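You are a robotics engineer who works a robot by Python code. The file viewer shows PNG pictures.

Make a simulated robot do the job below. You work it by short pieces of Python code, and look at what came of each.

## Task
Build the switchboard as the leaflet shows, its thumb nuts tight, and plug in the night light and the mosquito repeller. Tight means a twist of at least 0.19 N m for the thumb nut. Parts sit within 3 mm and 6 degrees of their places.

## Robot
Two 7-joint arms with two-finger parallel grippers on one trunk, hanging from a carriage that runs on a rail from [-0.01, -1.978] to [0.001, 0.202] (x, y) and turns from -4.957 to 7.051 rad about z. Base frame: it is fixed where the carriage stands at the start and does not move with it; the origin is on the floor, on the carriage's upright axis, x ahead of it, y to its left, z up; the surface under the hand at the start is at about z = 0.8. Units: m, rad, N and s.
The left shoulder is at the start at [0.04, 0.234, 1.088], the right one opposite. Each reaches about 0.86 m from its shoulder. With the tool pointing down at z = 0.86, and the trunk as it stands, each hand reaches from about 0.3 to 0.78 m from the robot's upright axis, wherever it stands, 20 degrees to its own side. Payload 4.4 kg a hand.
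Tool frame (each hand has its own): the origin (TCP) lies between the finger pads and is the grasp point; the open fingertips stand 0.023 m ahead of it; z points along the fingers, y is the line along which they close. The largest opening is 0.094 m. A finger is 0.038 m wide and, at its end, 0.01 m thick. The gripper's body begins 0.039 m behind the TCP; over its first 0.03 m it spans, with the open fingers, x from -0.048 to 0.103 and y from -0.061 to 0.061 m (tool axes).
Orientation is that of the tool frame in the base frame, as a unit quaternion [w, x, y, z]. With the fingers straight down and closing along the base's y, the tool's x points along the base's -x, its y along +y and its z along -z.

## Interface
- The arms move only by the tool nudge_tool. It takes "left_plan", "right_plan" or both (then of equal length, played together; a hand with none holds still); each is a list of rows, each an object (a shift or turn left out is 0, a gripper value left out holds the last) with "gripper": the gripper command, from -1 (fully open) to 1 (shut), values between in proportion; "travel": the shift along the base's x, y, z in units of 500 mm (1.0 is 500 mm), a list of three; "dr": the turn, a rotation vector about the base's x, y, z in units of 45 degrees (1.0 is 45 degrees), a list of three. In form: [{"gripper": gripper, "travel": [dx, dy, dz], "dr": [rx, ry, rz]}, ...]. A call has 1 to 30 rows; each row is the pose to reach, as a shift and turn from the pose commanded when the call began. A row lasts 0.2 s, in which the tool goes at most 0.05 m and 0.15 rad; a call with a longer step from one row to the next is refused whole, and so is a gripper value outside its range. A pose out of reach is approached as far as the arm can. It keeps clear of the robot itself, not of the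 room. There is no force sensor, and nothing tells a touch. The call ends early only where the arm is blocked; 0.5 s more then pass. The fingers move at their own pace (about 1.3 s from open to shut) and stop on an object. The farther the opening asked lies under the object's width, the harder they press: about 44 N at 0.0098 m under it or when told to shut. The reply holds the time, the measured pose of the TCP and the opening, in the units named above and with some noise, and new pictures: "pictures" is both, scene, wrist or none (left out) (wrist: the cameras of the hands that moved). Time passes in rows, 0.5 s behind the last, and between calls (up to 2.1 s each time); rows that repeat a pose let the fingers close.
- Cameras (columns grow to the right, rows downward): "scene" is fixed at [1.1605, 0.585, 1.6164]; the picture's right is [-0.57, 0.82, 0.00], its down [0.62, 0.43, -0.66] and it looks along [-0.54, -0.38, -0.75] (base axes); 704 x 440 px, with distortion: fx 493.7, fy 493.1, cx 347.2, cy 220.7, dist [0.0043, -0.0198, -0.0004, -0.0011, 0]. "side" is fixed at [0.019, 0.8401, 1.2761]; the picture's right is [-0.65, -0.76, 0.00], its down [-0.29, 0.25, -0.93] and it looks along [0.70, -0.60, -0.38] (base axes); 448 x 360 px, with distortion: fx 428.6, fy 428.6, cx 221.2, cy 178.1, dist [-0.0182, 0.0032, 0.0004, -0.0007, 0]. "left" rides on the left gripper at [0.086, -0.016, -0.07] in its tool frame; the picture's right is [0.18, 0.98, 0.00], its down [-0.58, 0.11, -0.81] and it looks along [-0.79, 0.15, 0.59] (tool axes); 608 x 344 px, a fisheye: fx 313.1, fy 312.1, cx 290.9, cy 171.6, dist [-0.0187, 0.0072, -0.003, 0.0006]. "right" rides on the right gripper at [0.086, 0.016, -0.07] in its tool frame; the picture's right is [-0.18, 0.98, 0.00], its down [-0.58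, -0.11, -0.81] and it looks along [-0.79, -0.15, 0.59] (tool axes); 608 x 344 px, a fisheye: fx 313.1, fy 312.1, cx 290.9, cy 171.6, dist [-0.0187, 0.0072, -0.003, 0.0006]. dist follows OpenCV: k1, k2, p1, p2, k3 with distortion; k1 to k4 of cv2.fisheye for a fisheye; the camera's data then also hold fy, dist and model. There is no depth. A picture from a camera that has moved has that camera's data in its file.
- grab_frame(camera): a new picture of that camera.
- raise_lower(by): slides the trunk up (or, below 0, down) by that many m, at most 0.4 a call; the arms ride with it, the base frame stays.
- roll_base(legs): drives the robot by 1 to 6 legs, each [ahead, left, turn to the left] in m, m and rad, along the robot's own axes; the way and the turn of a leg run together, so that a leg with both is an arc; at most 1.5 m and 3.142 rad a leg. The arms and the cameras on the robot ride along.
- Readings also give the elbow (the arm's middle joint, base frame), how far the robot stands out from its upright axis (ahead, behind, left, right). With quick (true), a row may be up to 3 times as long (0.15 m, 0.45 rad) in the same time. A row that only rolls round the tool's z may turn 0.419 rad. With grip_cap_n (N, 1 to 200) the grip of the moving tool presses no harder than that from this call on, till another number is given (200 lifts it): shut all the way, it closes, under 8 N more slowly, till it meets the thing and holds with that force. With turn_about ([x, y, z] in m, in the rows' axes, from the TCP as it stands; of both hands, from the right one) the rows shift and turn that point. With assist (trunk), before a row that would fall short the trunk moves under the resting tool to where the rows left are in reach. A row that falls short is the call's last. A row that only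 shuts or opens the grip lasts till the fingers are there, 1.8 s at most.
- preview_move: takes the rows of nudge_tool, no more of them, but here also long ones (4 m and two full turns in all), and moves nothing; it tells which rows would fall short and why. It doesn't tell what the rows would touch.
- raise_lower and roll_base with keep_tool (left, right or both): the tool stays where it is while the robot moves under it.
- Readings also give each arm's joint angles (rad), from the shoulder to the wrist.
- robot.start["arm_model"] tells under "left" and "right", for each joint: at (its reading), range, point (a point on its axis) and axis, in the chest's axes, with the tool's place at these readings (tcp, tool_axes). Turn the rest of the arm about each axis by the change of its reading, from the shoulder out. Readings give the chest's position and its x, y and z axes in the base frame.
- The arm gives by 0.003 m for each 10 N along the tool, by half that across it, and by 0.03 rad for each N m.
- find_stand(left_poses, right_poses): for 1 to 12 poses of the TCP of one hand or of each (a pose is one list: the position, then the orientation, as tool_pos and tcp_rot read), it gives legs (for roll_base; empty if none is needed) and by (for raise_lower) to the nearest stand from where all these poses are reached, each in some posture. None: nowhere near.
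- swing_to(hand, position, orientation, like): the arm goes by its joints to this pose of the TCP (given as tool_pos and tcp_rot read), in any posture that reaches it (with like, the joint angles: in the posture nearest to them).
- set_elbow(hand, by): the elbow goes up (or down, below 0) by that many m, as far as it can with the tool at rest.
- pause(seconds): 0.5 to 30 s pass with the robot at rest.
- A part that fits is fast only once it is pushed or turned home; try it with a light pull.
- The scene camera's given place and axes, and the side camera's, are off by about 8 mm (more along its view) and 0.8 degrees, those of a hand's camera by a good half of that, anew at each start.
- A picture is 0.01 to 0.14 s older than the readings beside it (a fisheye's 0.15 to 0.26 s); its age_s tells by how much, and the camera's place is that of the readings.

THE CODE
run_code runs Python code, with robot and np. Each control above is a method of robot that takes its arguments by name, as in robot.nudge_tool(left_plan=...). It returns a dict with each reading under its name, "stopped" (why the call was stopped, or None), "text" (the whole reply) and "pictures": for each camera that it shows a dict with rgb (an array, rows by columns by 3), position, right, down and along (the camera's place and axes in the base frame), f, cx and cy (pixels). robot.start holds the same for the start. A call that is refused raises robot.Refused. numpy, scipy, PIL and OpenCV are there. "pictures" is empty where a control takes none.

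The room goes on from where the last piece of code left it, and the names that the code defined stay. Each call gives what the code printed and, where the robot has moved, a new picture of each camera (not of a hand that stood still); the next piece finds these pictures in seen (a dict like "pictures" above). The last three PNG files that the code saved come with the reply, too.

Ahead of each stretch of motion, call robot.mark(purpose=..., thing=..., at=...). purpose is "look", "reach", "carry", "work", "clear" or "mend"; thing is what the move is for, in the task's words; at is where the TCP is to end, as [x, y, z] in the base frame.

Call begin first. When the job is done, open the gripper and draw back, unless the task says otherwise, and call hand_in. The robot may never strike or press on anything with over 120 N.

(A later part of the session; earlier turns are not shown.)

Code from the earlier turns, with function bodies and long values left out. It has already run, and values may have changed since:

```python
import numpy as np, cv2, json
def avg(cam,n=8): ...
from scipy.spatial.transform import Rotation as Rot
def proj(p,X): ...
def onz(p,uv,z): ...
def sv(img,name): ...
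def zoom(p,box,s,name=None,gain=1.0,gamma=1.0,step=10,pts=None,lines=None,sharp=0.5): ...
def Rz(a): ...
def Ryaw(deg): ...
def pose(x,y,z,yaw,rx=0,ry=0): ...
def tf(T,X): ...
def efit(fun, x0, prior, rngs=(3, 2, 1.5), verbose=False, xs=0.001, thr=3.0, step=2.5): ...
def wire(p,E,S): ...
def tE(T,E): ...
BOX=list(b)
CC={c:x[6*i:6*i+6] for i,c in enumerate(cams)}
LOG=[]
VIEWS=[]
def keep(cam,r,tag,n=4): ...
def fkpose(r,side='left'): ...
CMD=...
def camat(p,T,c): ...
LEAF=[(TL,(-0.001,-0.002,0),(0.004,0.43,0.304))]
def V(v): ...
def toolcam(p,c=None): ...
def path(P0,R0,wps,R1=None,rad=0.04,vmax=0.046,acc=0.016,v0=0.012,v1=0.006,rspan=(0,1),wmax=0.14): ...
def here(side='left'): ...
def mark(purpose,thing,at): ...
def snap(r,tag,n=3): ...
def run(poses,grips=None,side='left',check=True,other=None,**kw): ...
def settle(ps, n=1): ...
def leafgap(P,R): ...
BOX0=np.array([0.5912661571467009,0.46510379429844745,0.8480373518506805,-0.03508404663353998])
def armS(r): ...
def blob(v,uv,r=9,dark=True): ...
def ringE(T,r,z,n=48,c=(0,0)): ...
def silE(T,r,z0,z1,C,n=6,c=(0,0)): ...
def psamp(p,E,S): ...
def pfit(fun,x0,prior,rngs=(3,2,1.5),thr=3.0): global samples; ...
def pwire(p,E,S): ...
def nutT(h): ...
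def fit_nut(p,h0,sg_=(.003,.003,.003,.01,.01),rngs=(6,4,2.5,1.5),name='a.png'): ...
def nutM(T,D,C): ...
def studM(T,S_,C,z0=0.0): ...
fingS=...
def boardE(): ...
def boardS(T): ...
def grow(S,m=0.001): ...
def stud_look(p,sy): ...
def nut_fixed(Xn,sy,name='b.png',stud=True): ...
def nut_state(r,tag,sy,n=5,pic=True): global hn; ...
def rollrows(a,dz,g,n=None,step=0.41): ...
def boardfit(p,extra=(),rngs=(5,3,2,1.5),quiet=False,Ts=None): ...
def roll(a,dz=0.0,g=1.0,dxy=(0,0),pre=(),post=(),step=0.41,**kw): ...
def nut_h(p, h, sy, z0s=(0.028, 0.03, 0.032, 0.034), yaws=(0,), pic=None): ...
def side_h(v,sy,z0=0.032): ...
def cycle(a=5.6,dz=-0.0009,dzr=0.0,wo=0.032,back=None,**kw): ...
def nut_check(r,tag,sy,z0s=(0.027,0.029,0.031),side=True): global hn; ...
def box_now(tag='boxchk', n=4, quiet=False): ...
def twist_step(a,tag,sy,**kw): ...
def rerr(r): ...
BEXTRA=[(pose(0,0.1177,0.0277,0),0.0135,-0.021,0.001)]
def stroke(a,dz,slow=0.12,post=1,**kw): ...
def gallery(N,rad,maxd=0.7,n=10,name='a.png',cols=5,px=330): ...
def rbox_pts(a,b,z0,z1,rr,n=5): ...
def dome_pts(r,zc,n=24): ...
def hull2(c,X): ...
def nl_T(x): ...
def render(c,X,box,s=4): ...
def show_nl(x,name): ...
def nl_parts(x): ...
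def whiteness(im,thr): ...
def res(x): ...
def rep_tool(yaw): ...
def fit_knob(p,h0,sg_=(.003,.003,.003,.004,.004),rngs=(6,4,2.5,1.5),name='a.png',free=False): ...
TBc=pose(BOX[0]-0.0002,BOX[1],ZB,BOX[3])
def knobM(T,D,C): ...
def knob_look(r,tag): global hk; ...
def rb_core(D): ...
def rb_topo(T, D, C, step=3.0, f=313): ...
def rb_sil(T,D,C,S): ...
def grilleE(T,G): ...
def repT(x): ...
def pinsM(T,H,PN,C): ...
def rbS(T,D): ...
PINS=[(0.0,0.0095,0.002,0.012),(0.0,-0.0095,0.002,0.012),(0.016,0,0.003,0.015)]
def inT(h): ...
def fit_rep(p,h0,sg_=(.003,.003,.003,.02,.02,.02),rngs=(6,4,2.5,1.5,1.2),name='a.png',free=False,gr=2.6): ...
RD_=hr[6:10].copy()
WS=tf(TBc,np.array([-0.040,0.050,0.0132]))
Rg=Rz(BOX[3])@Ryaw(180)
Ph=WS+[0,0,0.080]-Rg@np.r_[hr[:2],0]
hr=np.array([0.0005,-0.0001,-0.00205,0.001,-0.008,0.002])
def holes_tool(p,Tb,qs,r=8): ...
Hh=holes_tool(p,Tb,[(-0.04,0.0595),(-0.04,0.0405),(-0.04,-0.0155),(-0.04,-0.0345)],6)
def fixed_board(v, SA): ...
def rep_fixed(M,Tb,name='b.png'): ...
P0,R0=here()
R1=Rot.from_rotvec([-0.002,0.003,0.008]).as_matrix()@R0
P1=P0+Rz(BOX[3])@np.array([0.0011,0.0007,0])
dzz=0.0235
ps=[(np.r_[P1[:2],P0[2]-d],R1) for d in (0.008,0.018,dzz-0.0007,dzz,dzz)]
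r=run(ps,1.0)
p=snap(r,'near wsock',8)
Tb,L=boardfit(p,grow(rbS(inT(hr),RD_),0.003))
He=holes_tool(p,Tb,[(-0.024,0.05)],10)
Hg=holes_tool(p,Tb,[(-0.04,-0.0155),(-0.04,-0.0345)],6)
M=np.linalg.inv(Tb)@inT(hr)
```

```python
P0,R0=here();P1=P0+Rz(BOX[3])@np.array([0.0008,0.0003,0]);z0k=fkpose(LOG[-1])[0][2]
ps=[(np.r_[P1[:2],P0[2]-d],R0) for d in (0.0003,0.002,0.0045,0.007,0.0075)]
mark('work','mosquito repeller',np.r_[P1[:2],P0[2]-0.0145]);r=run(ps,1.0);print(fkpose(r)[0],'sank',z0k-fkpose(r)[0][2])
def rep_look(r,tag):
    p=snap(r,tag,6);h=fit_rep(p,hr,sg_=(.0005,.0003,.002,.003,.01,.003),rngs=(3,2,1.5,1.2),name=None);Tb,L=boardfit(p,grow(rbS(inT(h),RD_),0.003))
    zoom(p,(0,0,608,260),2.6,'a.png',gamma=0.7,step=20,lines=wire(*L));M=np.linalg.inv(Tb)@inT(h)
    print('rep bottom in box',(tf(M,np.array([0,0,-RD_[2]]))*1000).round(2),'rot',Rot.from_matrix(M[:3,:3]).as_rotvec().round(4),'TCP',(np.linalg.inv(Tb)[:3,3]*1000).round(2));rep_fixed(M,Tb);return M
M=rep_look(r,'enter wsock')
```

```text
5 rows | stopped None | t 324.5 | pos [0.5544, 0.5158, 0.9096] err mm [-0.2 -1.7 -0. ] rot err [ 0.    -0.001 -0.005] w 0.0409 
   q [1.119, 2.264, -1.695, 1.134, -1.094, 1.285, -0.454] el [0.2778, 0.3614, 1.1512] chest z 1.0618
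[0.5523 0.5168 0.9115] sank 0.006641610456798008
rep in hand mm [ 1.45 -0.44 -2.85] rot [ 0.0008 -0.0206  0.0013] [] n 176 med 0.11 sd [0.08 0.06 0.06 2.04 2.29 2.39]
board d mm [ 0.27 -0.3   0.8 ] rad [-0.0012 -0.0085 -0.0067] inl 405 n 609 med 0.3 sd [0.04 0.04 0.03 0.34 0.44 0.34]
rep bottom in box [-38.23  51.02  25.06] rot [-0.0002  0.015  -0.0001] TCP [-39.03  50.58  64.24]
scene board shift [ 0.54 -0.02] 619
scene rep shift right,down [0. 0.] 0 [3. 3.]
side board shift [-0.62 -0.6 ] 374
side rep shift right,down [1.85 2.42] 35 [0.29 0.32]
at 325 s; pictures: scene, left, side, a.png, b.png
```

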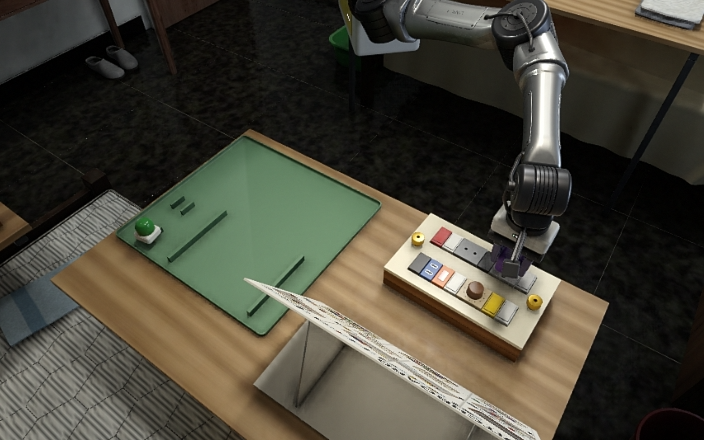

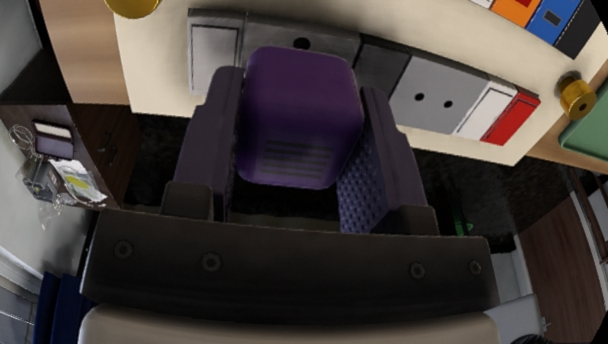

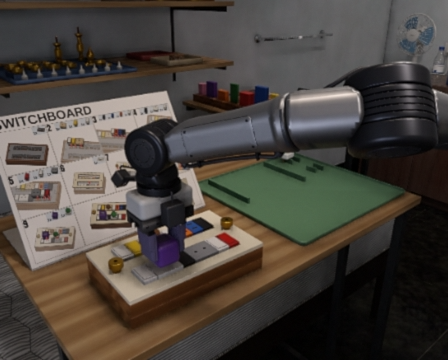

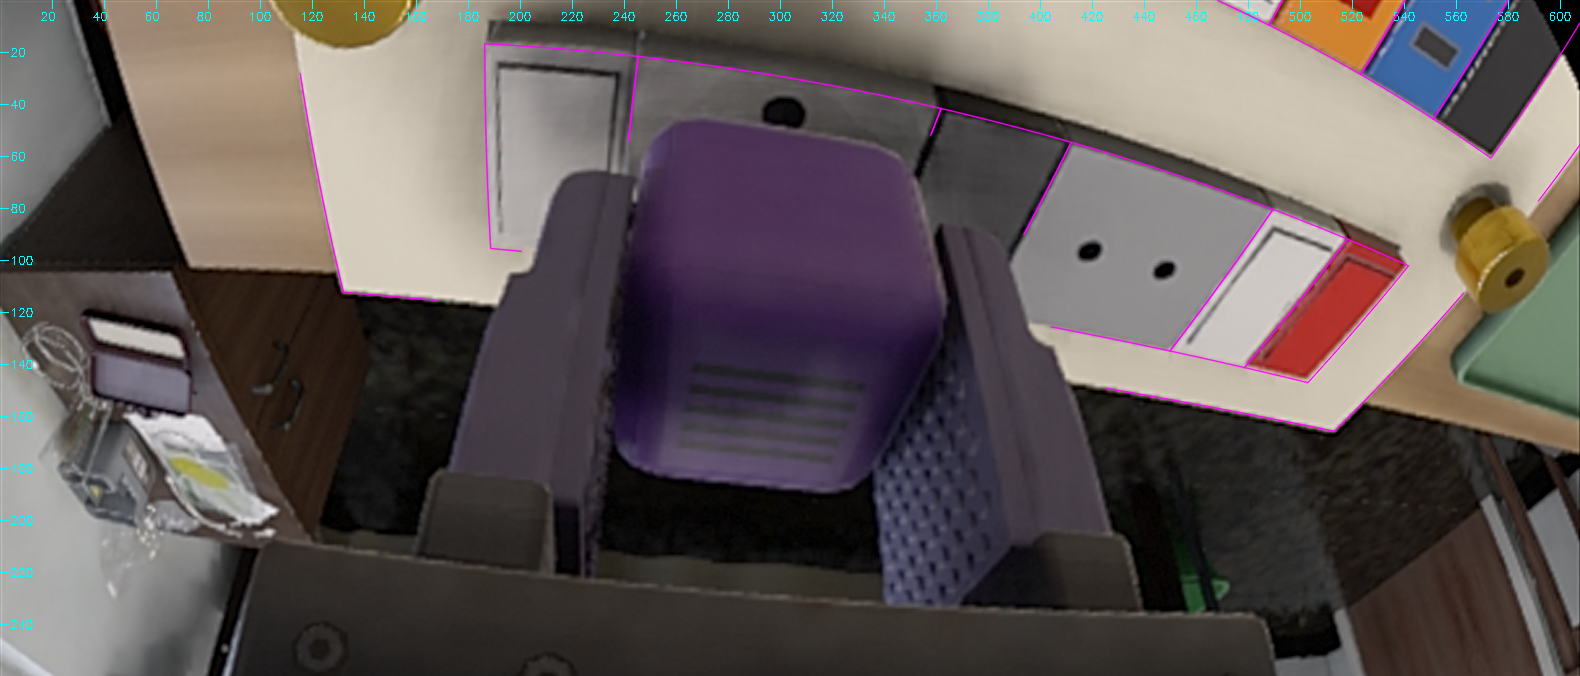

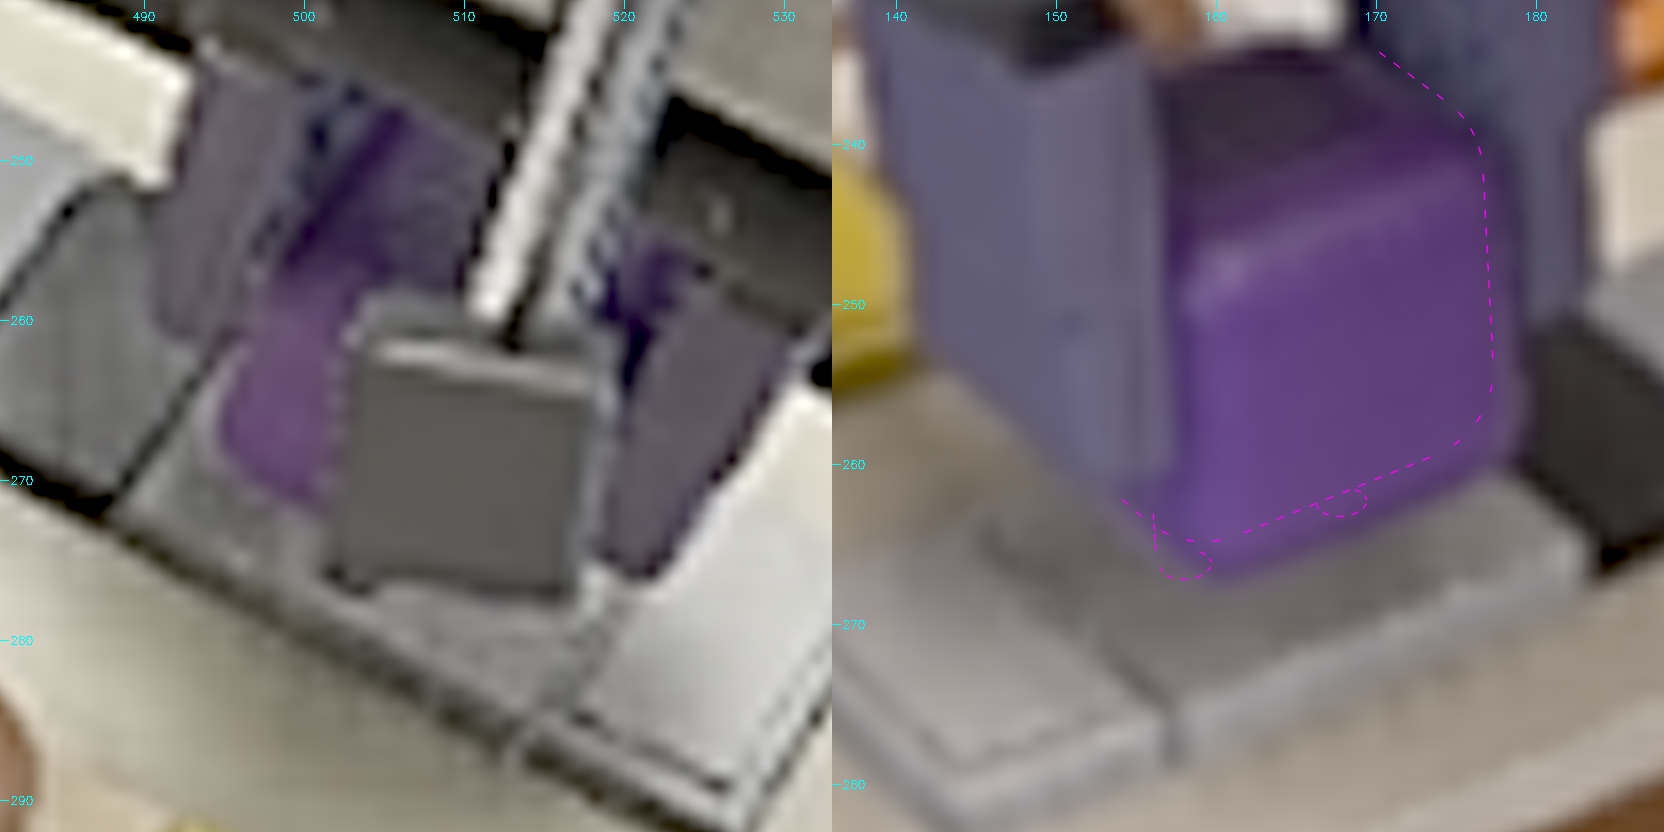

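```python
P0,R0=here();z1k=fkpose(LOG[-1])[0][2]
ps=[(P0-[0,0,d],R0) for d in (0.003,0.007,0.011,0.014,0.014)]
mark('work','mosquito repeller',P0-[0,0,0.007]);r=run(ps,1.0);print(fkpose(r)[0],'sank',z1k-fkpose(r)[0][2])
M=rep_look(r,'home wsock')
```

```text
5 rows | stopped None | t 325.6 | pos [0.5549, 0.5162, 0.9035] err mm [ 0.3 -1.3  7.9] rot err [-0.002 -0.003 -0.005] w 0.0409 
   q [1.131, 2.26, -1.714, 1.136, -1.093, 1.271, -0.456] el [0.2776, 0.3641, 1.1465] chest z 1.0609
[0.5542 0.5165 0.9035] sank 0.007952662731019355
rep in hand mm [ 1.29 -0.32 -2.72] rot [ 0.0013 -0.0216  0.0002] [] n 190 med 0.11 sd [0.09 0.06 0.06 2.04 2.32 2.28]
board d mm [-0.37 -0.6  -0.2 ] rad [-0.0006 -0.007  -0.0083] inl 379 n 619 med 0.27 sd [0.04 0.03 0.03 0.29 0.44 0.35]
rep bottom in box [-37.85  50.6   15.98] rot [-0.0001  0.0175 -0.0004] TCP [-38.39  50.28  55.29]
scene board shift [ 0.55 -0.01] 615
scene rep shift right,down [0. 0.] 0 [3. 3.]
side board shift [-0.66 -0.61] 344
side rep shift right,down [ 1.76 -0.05] 36 [0.23 0.32]
at 326 s; pictures: scene, left, side, a.png, b.png
```

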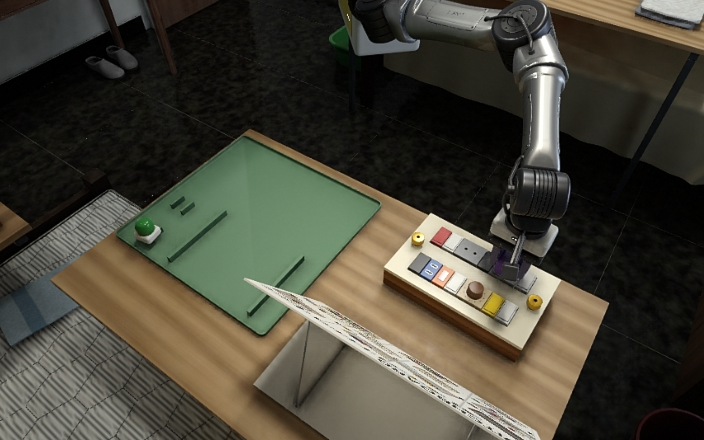

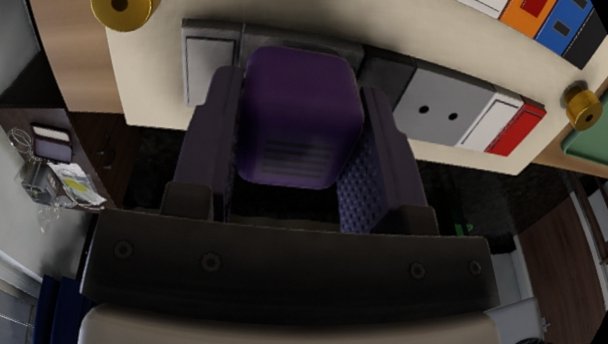

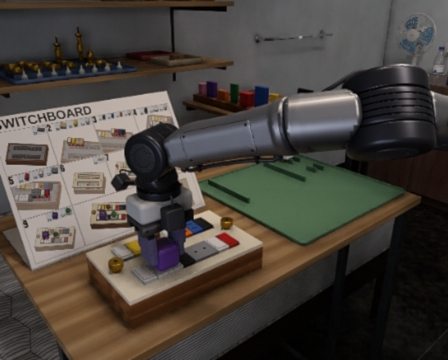

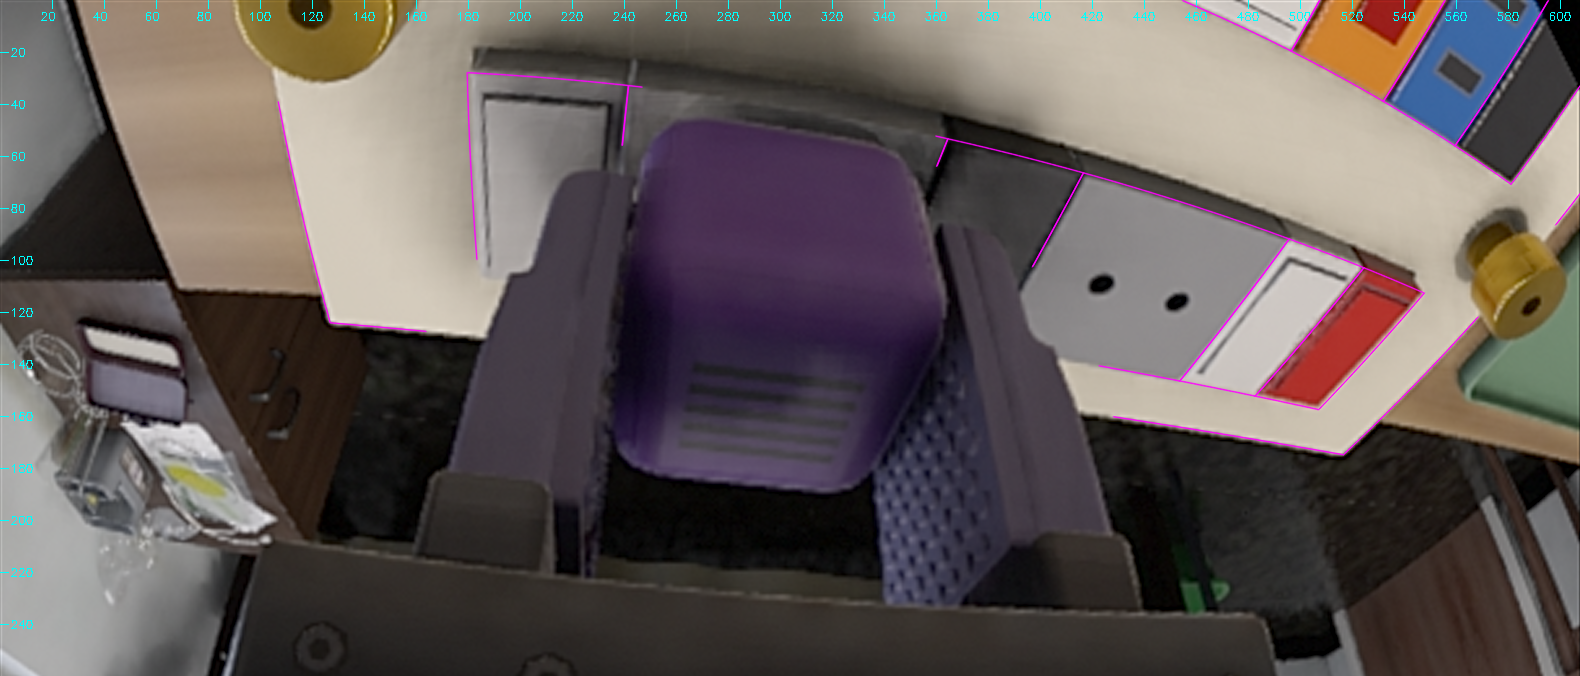

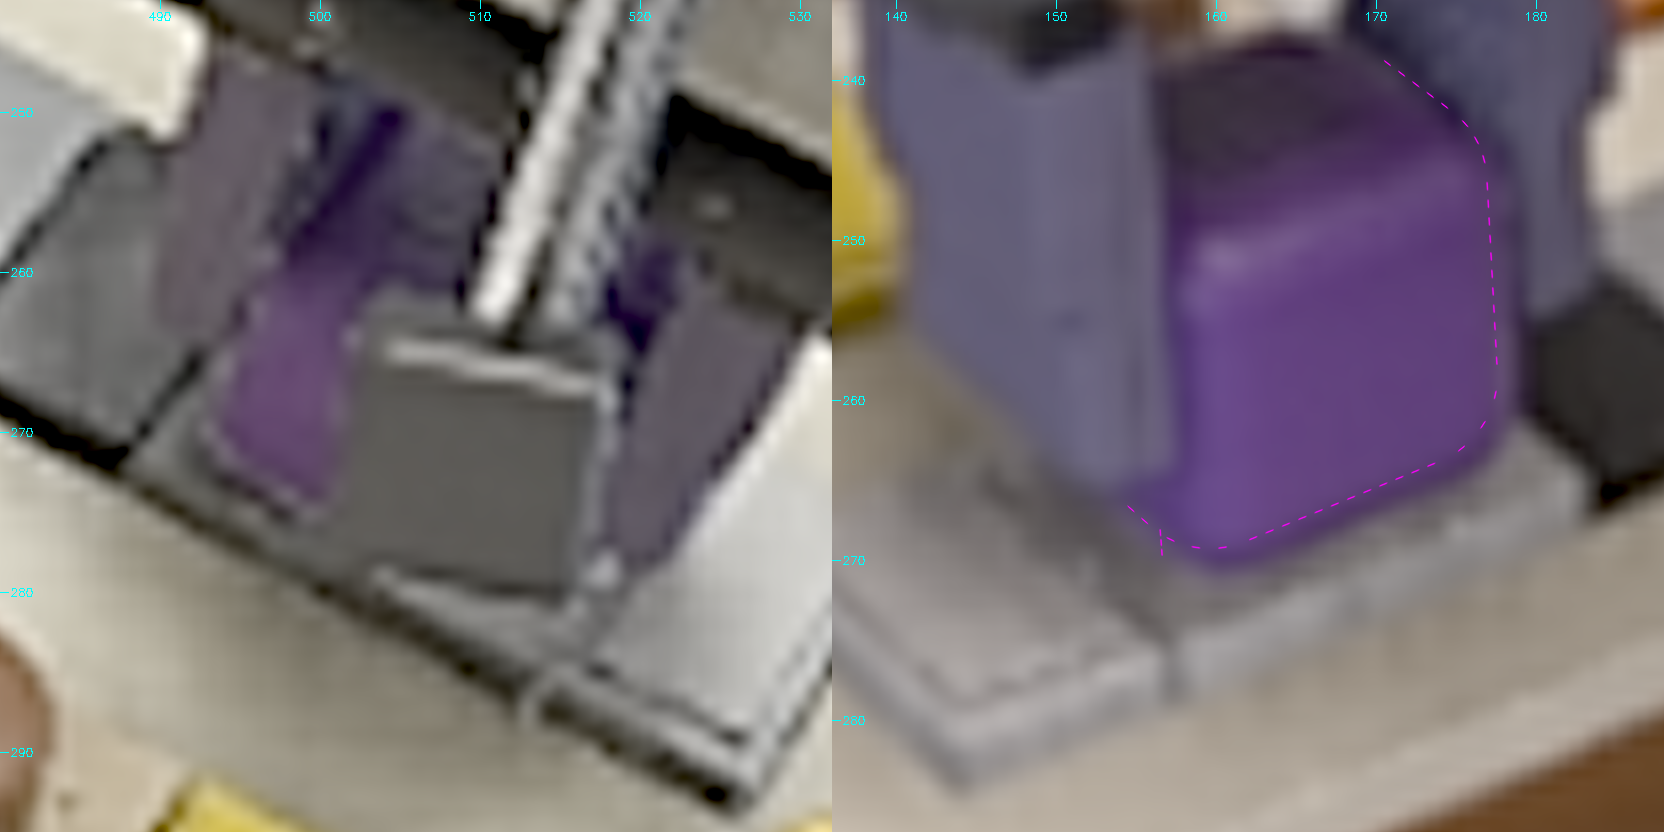

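```python
import inspect
print(CMD)
ps=robot.grab_frame(camera='side'); print(ps.keys())
```

```text
{'left': [array([0.5546, 0.5175, 0.8956]), array([[ 0.9996, -0.0271, -0.003 ],
       [-0.0271, -0.9996, -0.002 ],
       [-0.0029,  0.0021, -1.    ]]), 1.0]}
dict_keys(['stopped', 'text', 'taken', 'pictures'])
at 326 s; pictures: none, as the robot has not moved
```

```python
s=avg('side',6);c=avg('scene',6);l=avg('left',4)
print(s.keys())
print(CC.keys())
sv(cv2.resize(c['rgbf'] if 'rgbf' in c else c['rgb'],None,fx=2,fy=2,interpolation=cv2.INTER_CUBIC),'a.png')
sv(cv2.resize(s['rgbf'] if 'rgbf' in s else s['rgb'],None,fx=3,fy=3,interpolation=cv2.INTER_CUBIC),'b.png')
sv(cv2.resize(l['rgbf'] if 'rgbf' in l else l['rgb'],None,fx=2,fy=2,interpolation=cv2.INTER_CUBIC),'c.png')
```

```text
dict_keys(['position', 'right', 'down', 'along', 'f', 'cx', 'cy', 'fy', 'dist', 'model', 'age_s', 'rgb', 'rgbf'])
dict_keys(['scene', 'side', 'left', 'right'])
at 326 s; pictures: a.png, b.png, c.png
```

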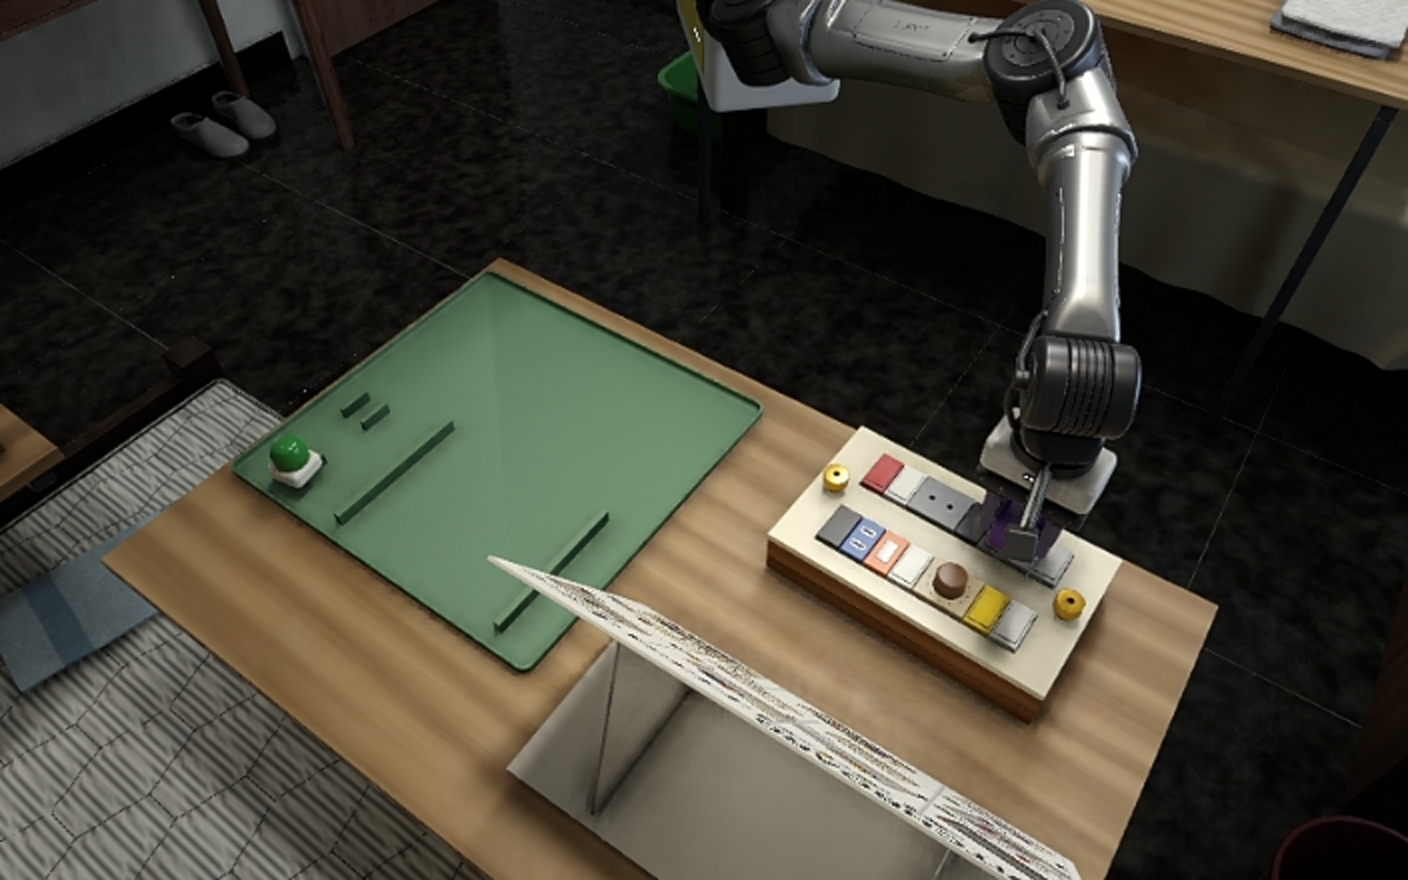

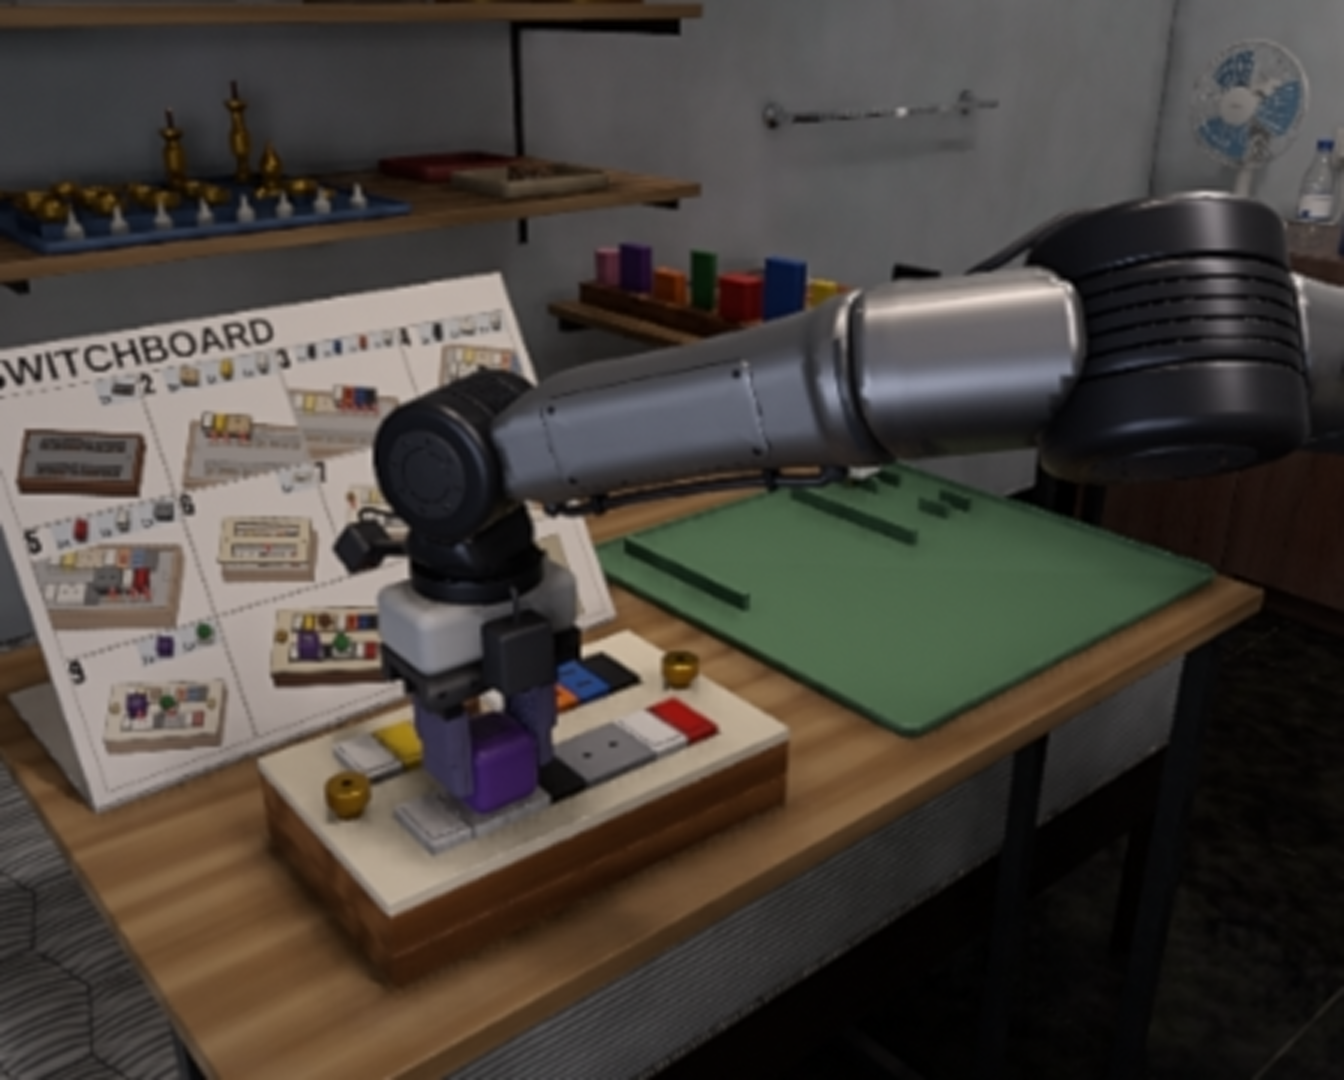

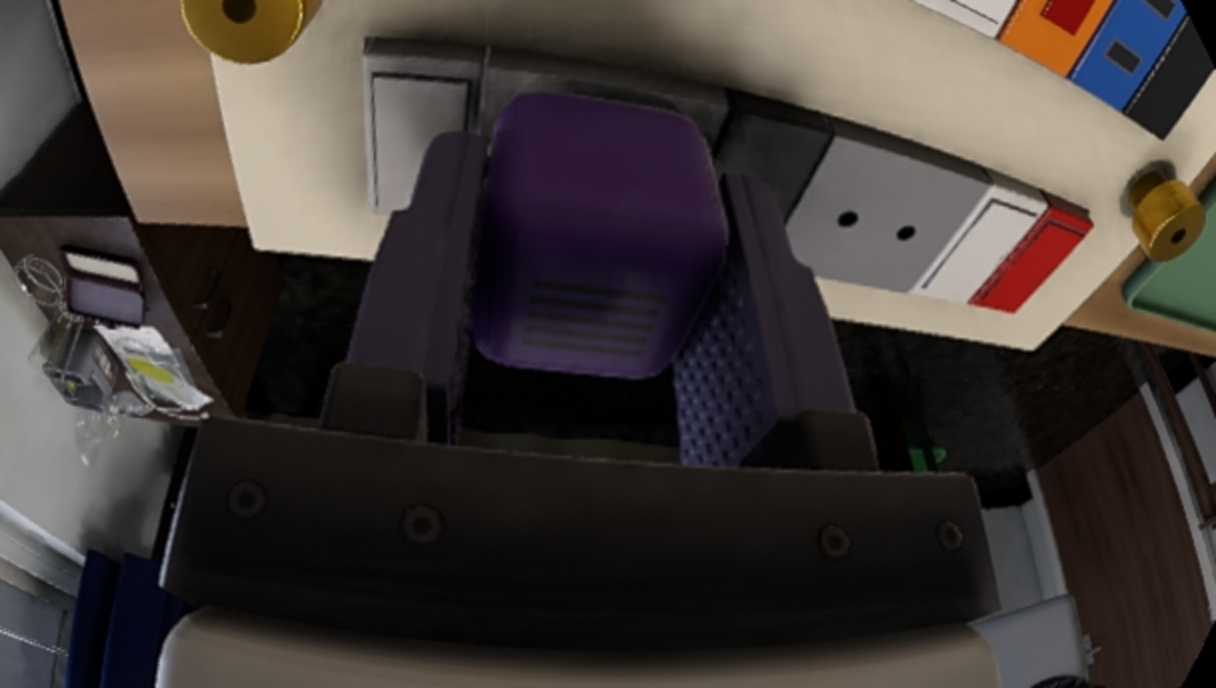

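```python
s=avg('side',24)
zoom(s,(125,225,195,290),16,'a.png',gamma=0.65)
zoom(s,(15,190,140,260),11,'b.png',gamma=0.9)
print([ (i,v['cam'],v['tag']) for i,v in enumerate(VIEWS) if 'leaf' in str(v['tag']).lower()])
for r_ in LOG[-5:]:
    print(r_['clock'],r_['left_tool_pos'],fkpose(r_)[0].round(4),r_['left_width'])
print(RD_,hr,PINS)
```

```text
[]
317.8 [0.7057, -0.1105, 0.8509] [ 0.7058 -0.1109  0.8505] 0.0409
322.2 [0.5519, 0.5153, 0.9411] [0.5525 0.5144 0.9408] 0.0409
323.4 [0.5534, 0.5169, 0.9173] [0.5515 0.5159 0.9181] 0.0409
324.5 [0.5544, 0.5158, 0.9096] [0.5523 0.5168 0.9115] 0.0409
325.6 [0.5549, 0.5162, 0.9035] [0.5542 0.5165 0.9035] 0.0409
[0.022  0.0211 0.042  0.0094] [ 0.0005 -0.0001 -0.0021  0.001  -0.008   0.002 ] [(0.0, 0.0095, 0.002, 0.012), (0.0, -0.0095, 0.002, 0.012), (0.016, 0, 0.003, 0.015)]
at 326 s; pictures: a.png, b.png
```

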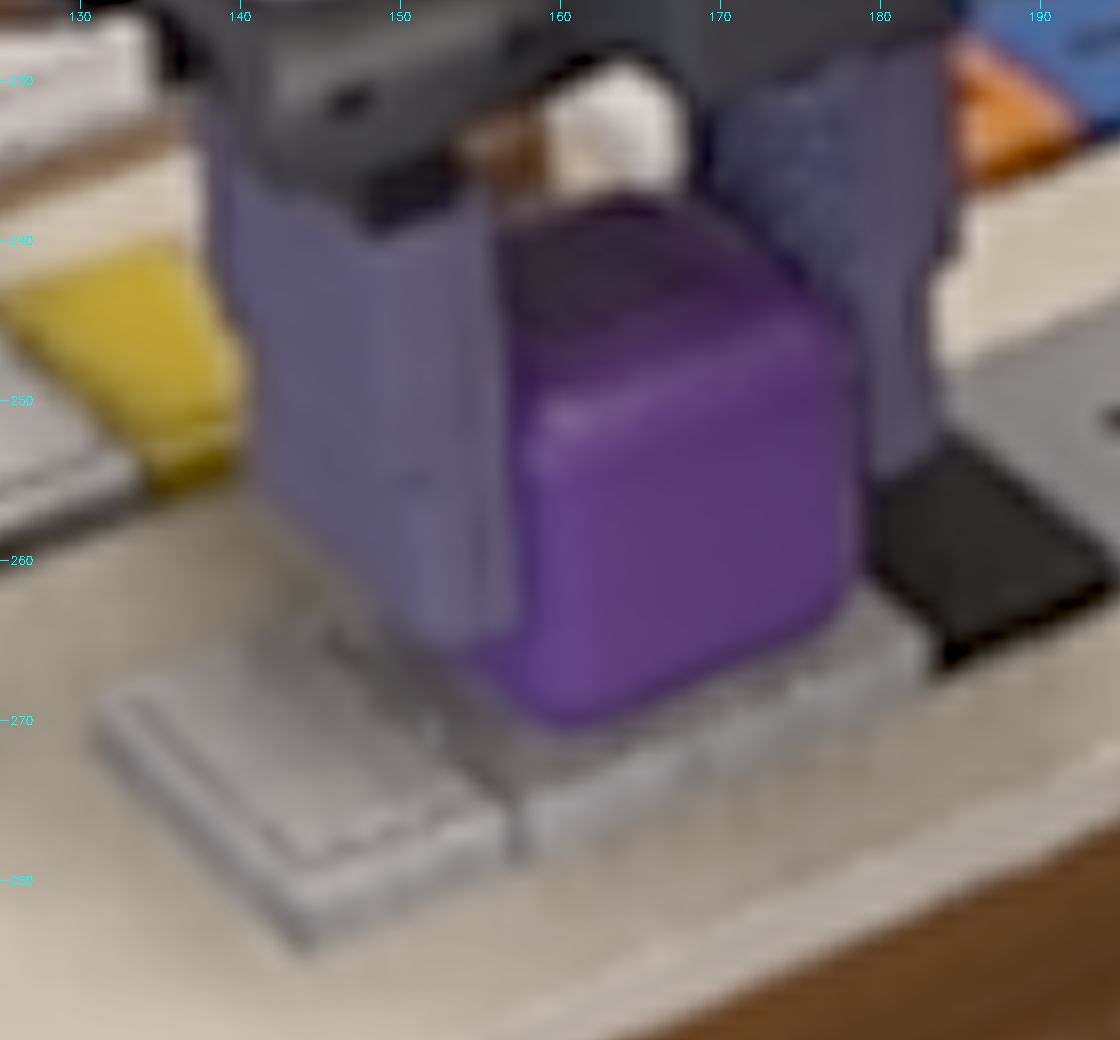

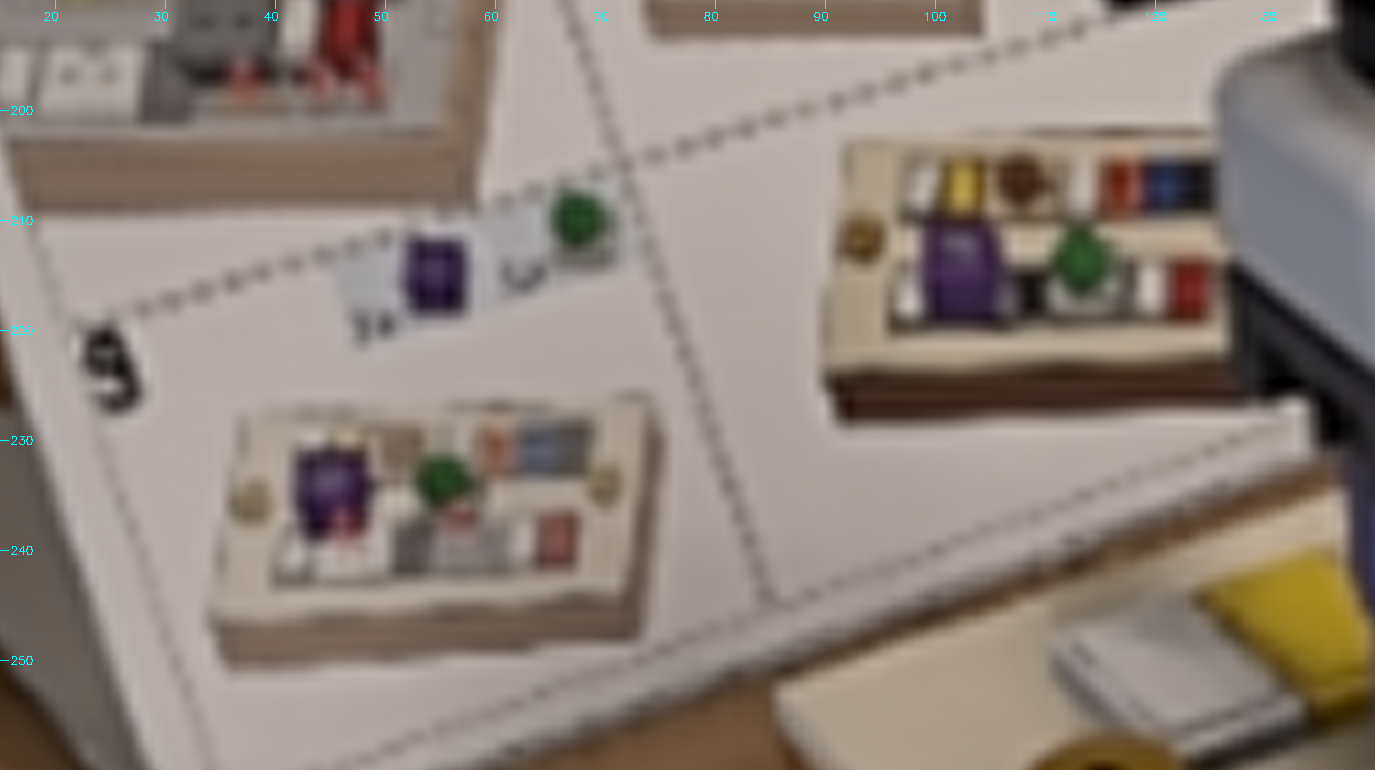

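```python
P,R=here()
Pn=P+[0,0,-0.004]
mark('work','mosquito repeller',[P[0],P[1],0.9035])
r=run([(P+[0,0,-0.002],R),(Pn,R)])
print(fkpose(r)[0].round(4))
M=rep_look(r,'rep push2')
```

```text
2 rows | stopped None | t 326.2 | pos [0.5549, 0.5163, 0.9035] err mm [ 0.3 -1.2 11.9] rot err [-0.002 -0.003 -0.003] w 0.0409 
   q [1.131, 2.26, -1.716, 1.138, -1.091, 1.269, -0.456] el [0.2776, 0.3641, 1.1465] chest z 1.0609
[0.5545 0.5163 0.9029]
rep in hand mm [ 1.28 -0.3  -2.72] rot [ 0.0008 -0.0218 -0.    ] [] n 193 med 0.13 sd [0.09 0.06 0.06 2.02 2.29 2.27]
board d mm [-0.32 -0.59  0.39] rad [-0.0004 -0.0075 -0.0078] inl 372 n 615 med 0.29 sd [0.04 0.03 0.03 0.3  0.43 0.35]
rep bottom in box [-37.9   50.57  15.98] rot [-0.0009  0.0172  0.0002] TCP [-38.44  50.3   55.3 ]
scene board shift [0.57 0.  ] 617
scene rep shift right,down [0. 0.] 0 [3. 3.]
side board shift [-0.66 -0.62] 345
side rep shift right,down [ 1.7  -0.06] 37 [0.23 0.32]
at 326 s; pictures: scene, side, a.png, b.png
```

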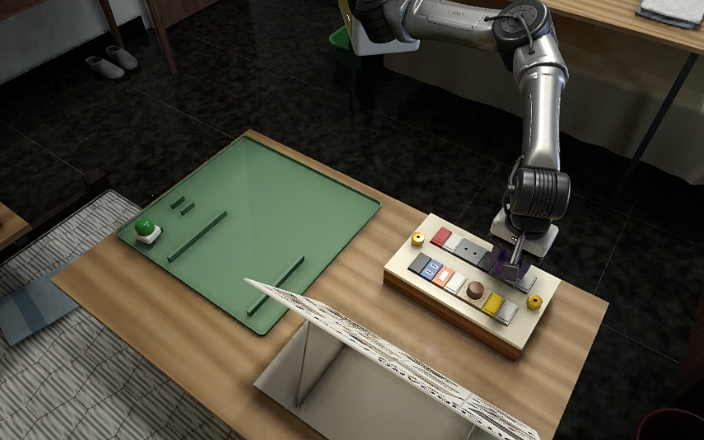

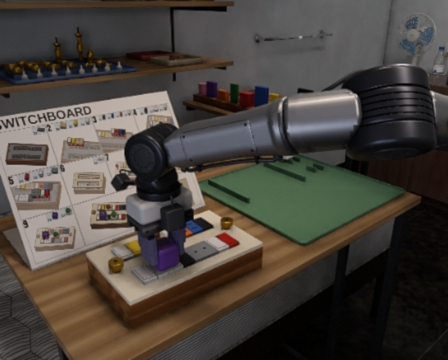

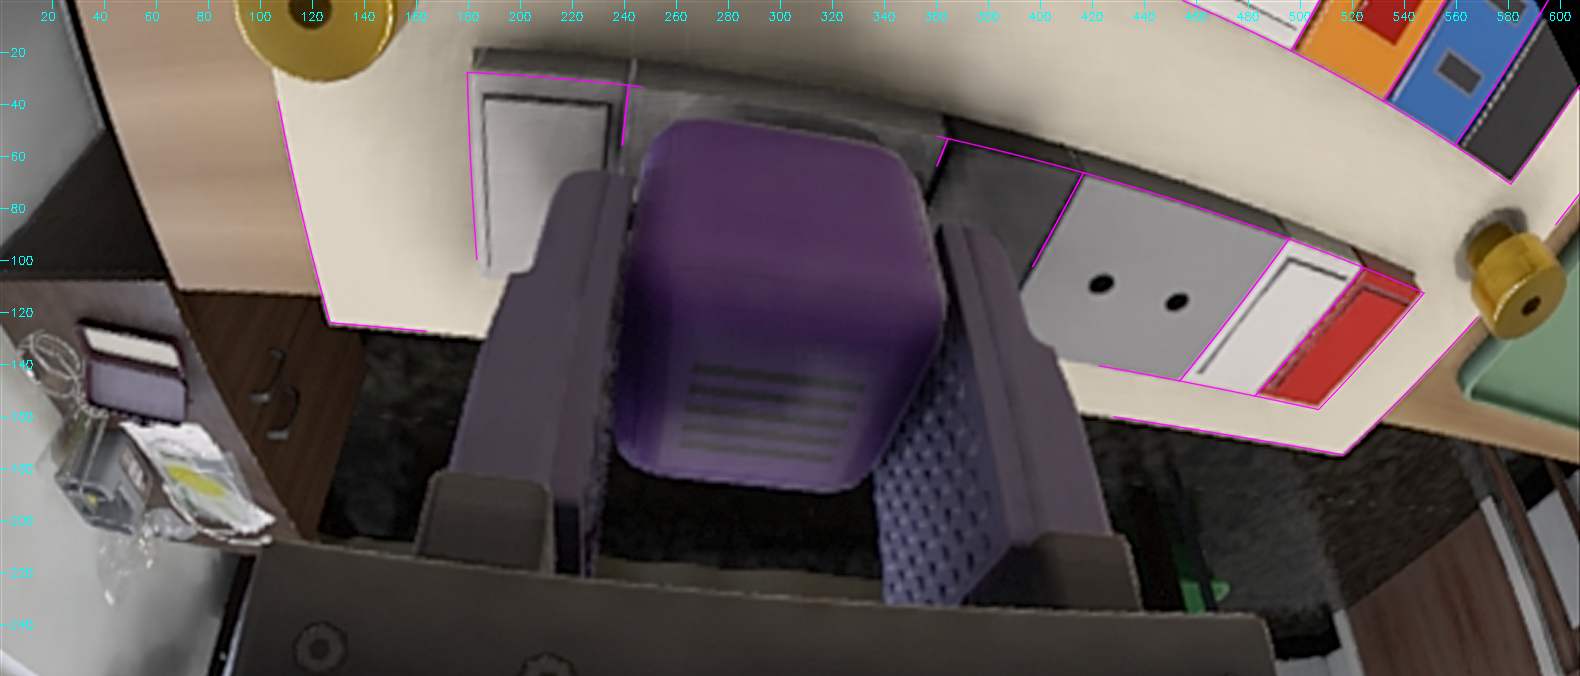

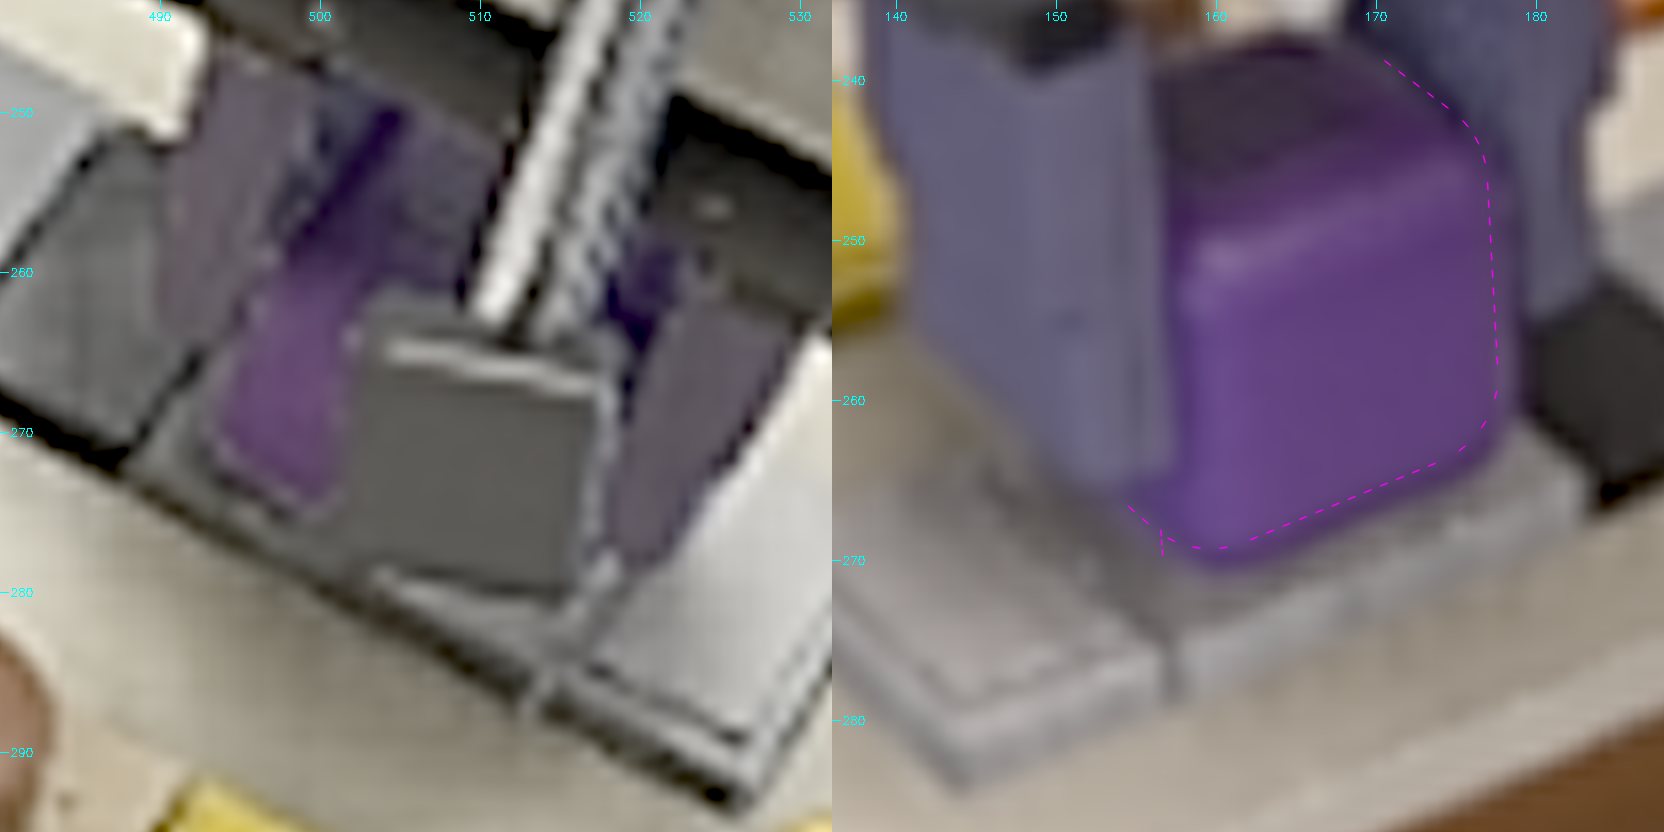

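```python
P,R=here()
Pn=np.r_[P[:2],0.9057]
mark('work','mosquito repeller',Pn)
r=run([(np.r_[P[:2],0.9005],R),(np.r_[P[:2],0.905],R),(Pn,R)])
print(fkpose(r)[0].round(4))
M=rep_look(r,'rep pull')
```

```text
3 rows | stopped None | t 327.2 | pos [0.5559, 0.5164, 0.9068] err mm [ 1.3 -1.1  1.1] rot err [ 0.    -0.001 -0.003] w 0.0409 
   q [1.119, 2.26, -1.705, 1.136, -1.089, 1.274, -0.456] el [0.2783, 0.3627, 1.1508] chest z 1.0606
[0.5547 0.5157 0.9065]
rep in hand mm [ 1.27 -0.32 -2.72] rot [ 0.001  -0.0213 -0.0003] [] n 191 med 0.12 sd [0.08 0.06 0.06 2.   2.29 2.26]
board d mm [ 0.13 -0.74 -2.73] rad [-0.0019 -0.0099 -0.008 ] inl 377 n 624 med 0.31 sd [0.04 0.04 0.03 0.31 0.43 0.35]
rep bottom in box [-38.21  50.5   16.44] rot [0.0008 0.0142 0.0003] TCP [-38.86  50.14  55.75]
scene board shift [0.56 0.  ] 618
scene rep shift right,down [0. 0.] 0 [3. 3.]
side board shift [-0.66 -0.59] 360
side rep shift right,down [1.78 0.31] 38 [0.22 0.19]
at 327 s; pictures: scene, left, side, a.png, b.png
```

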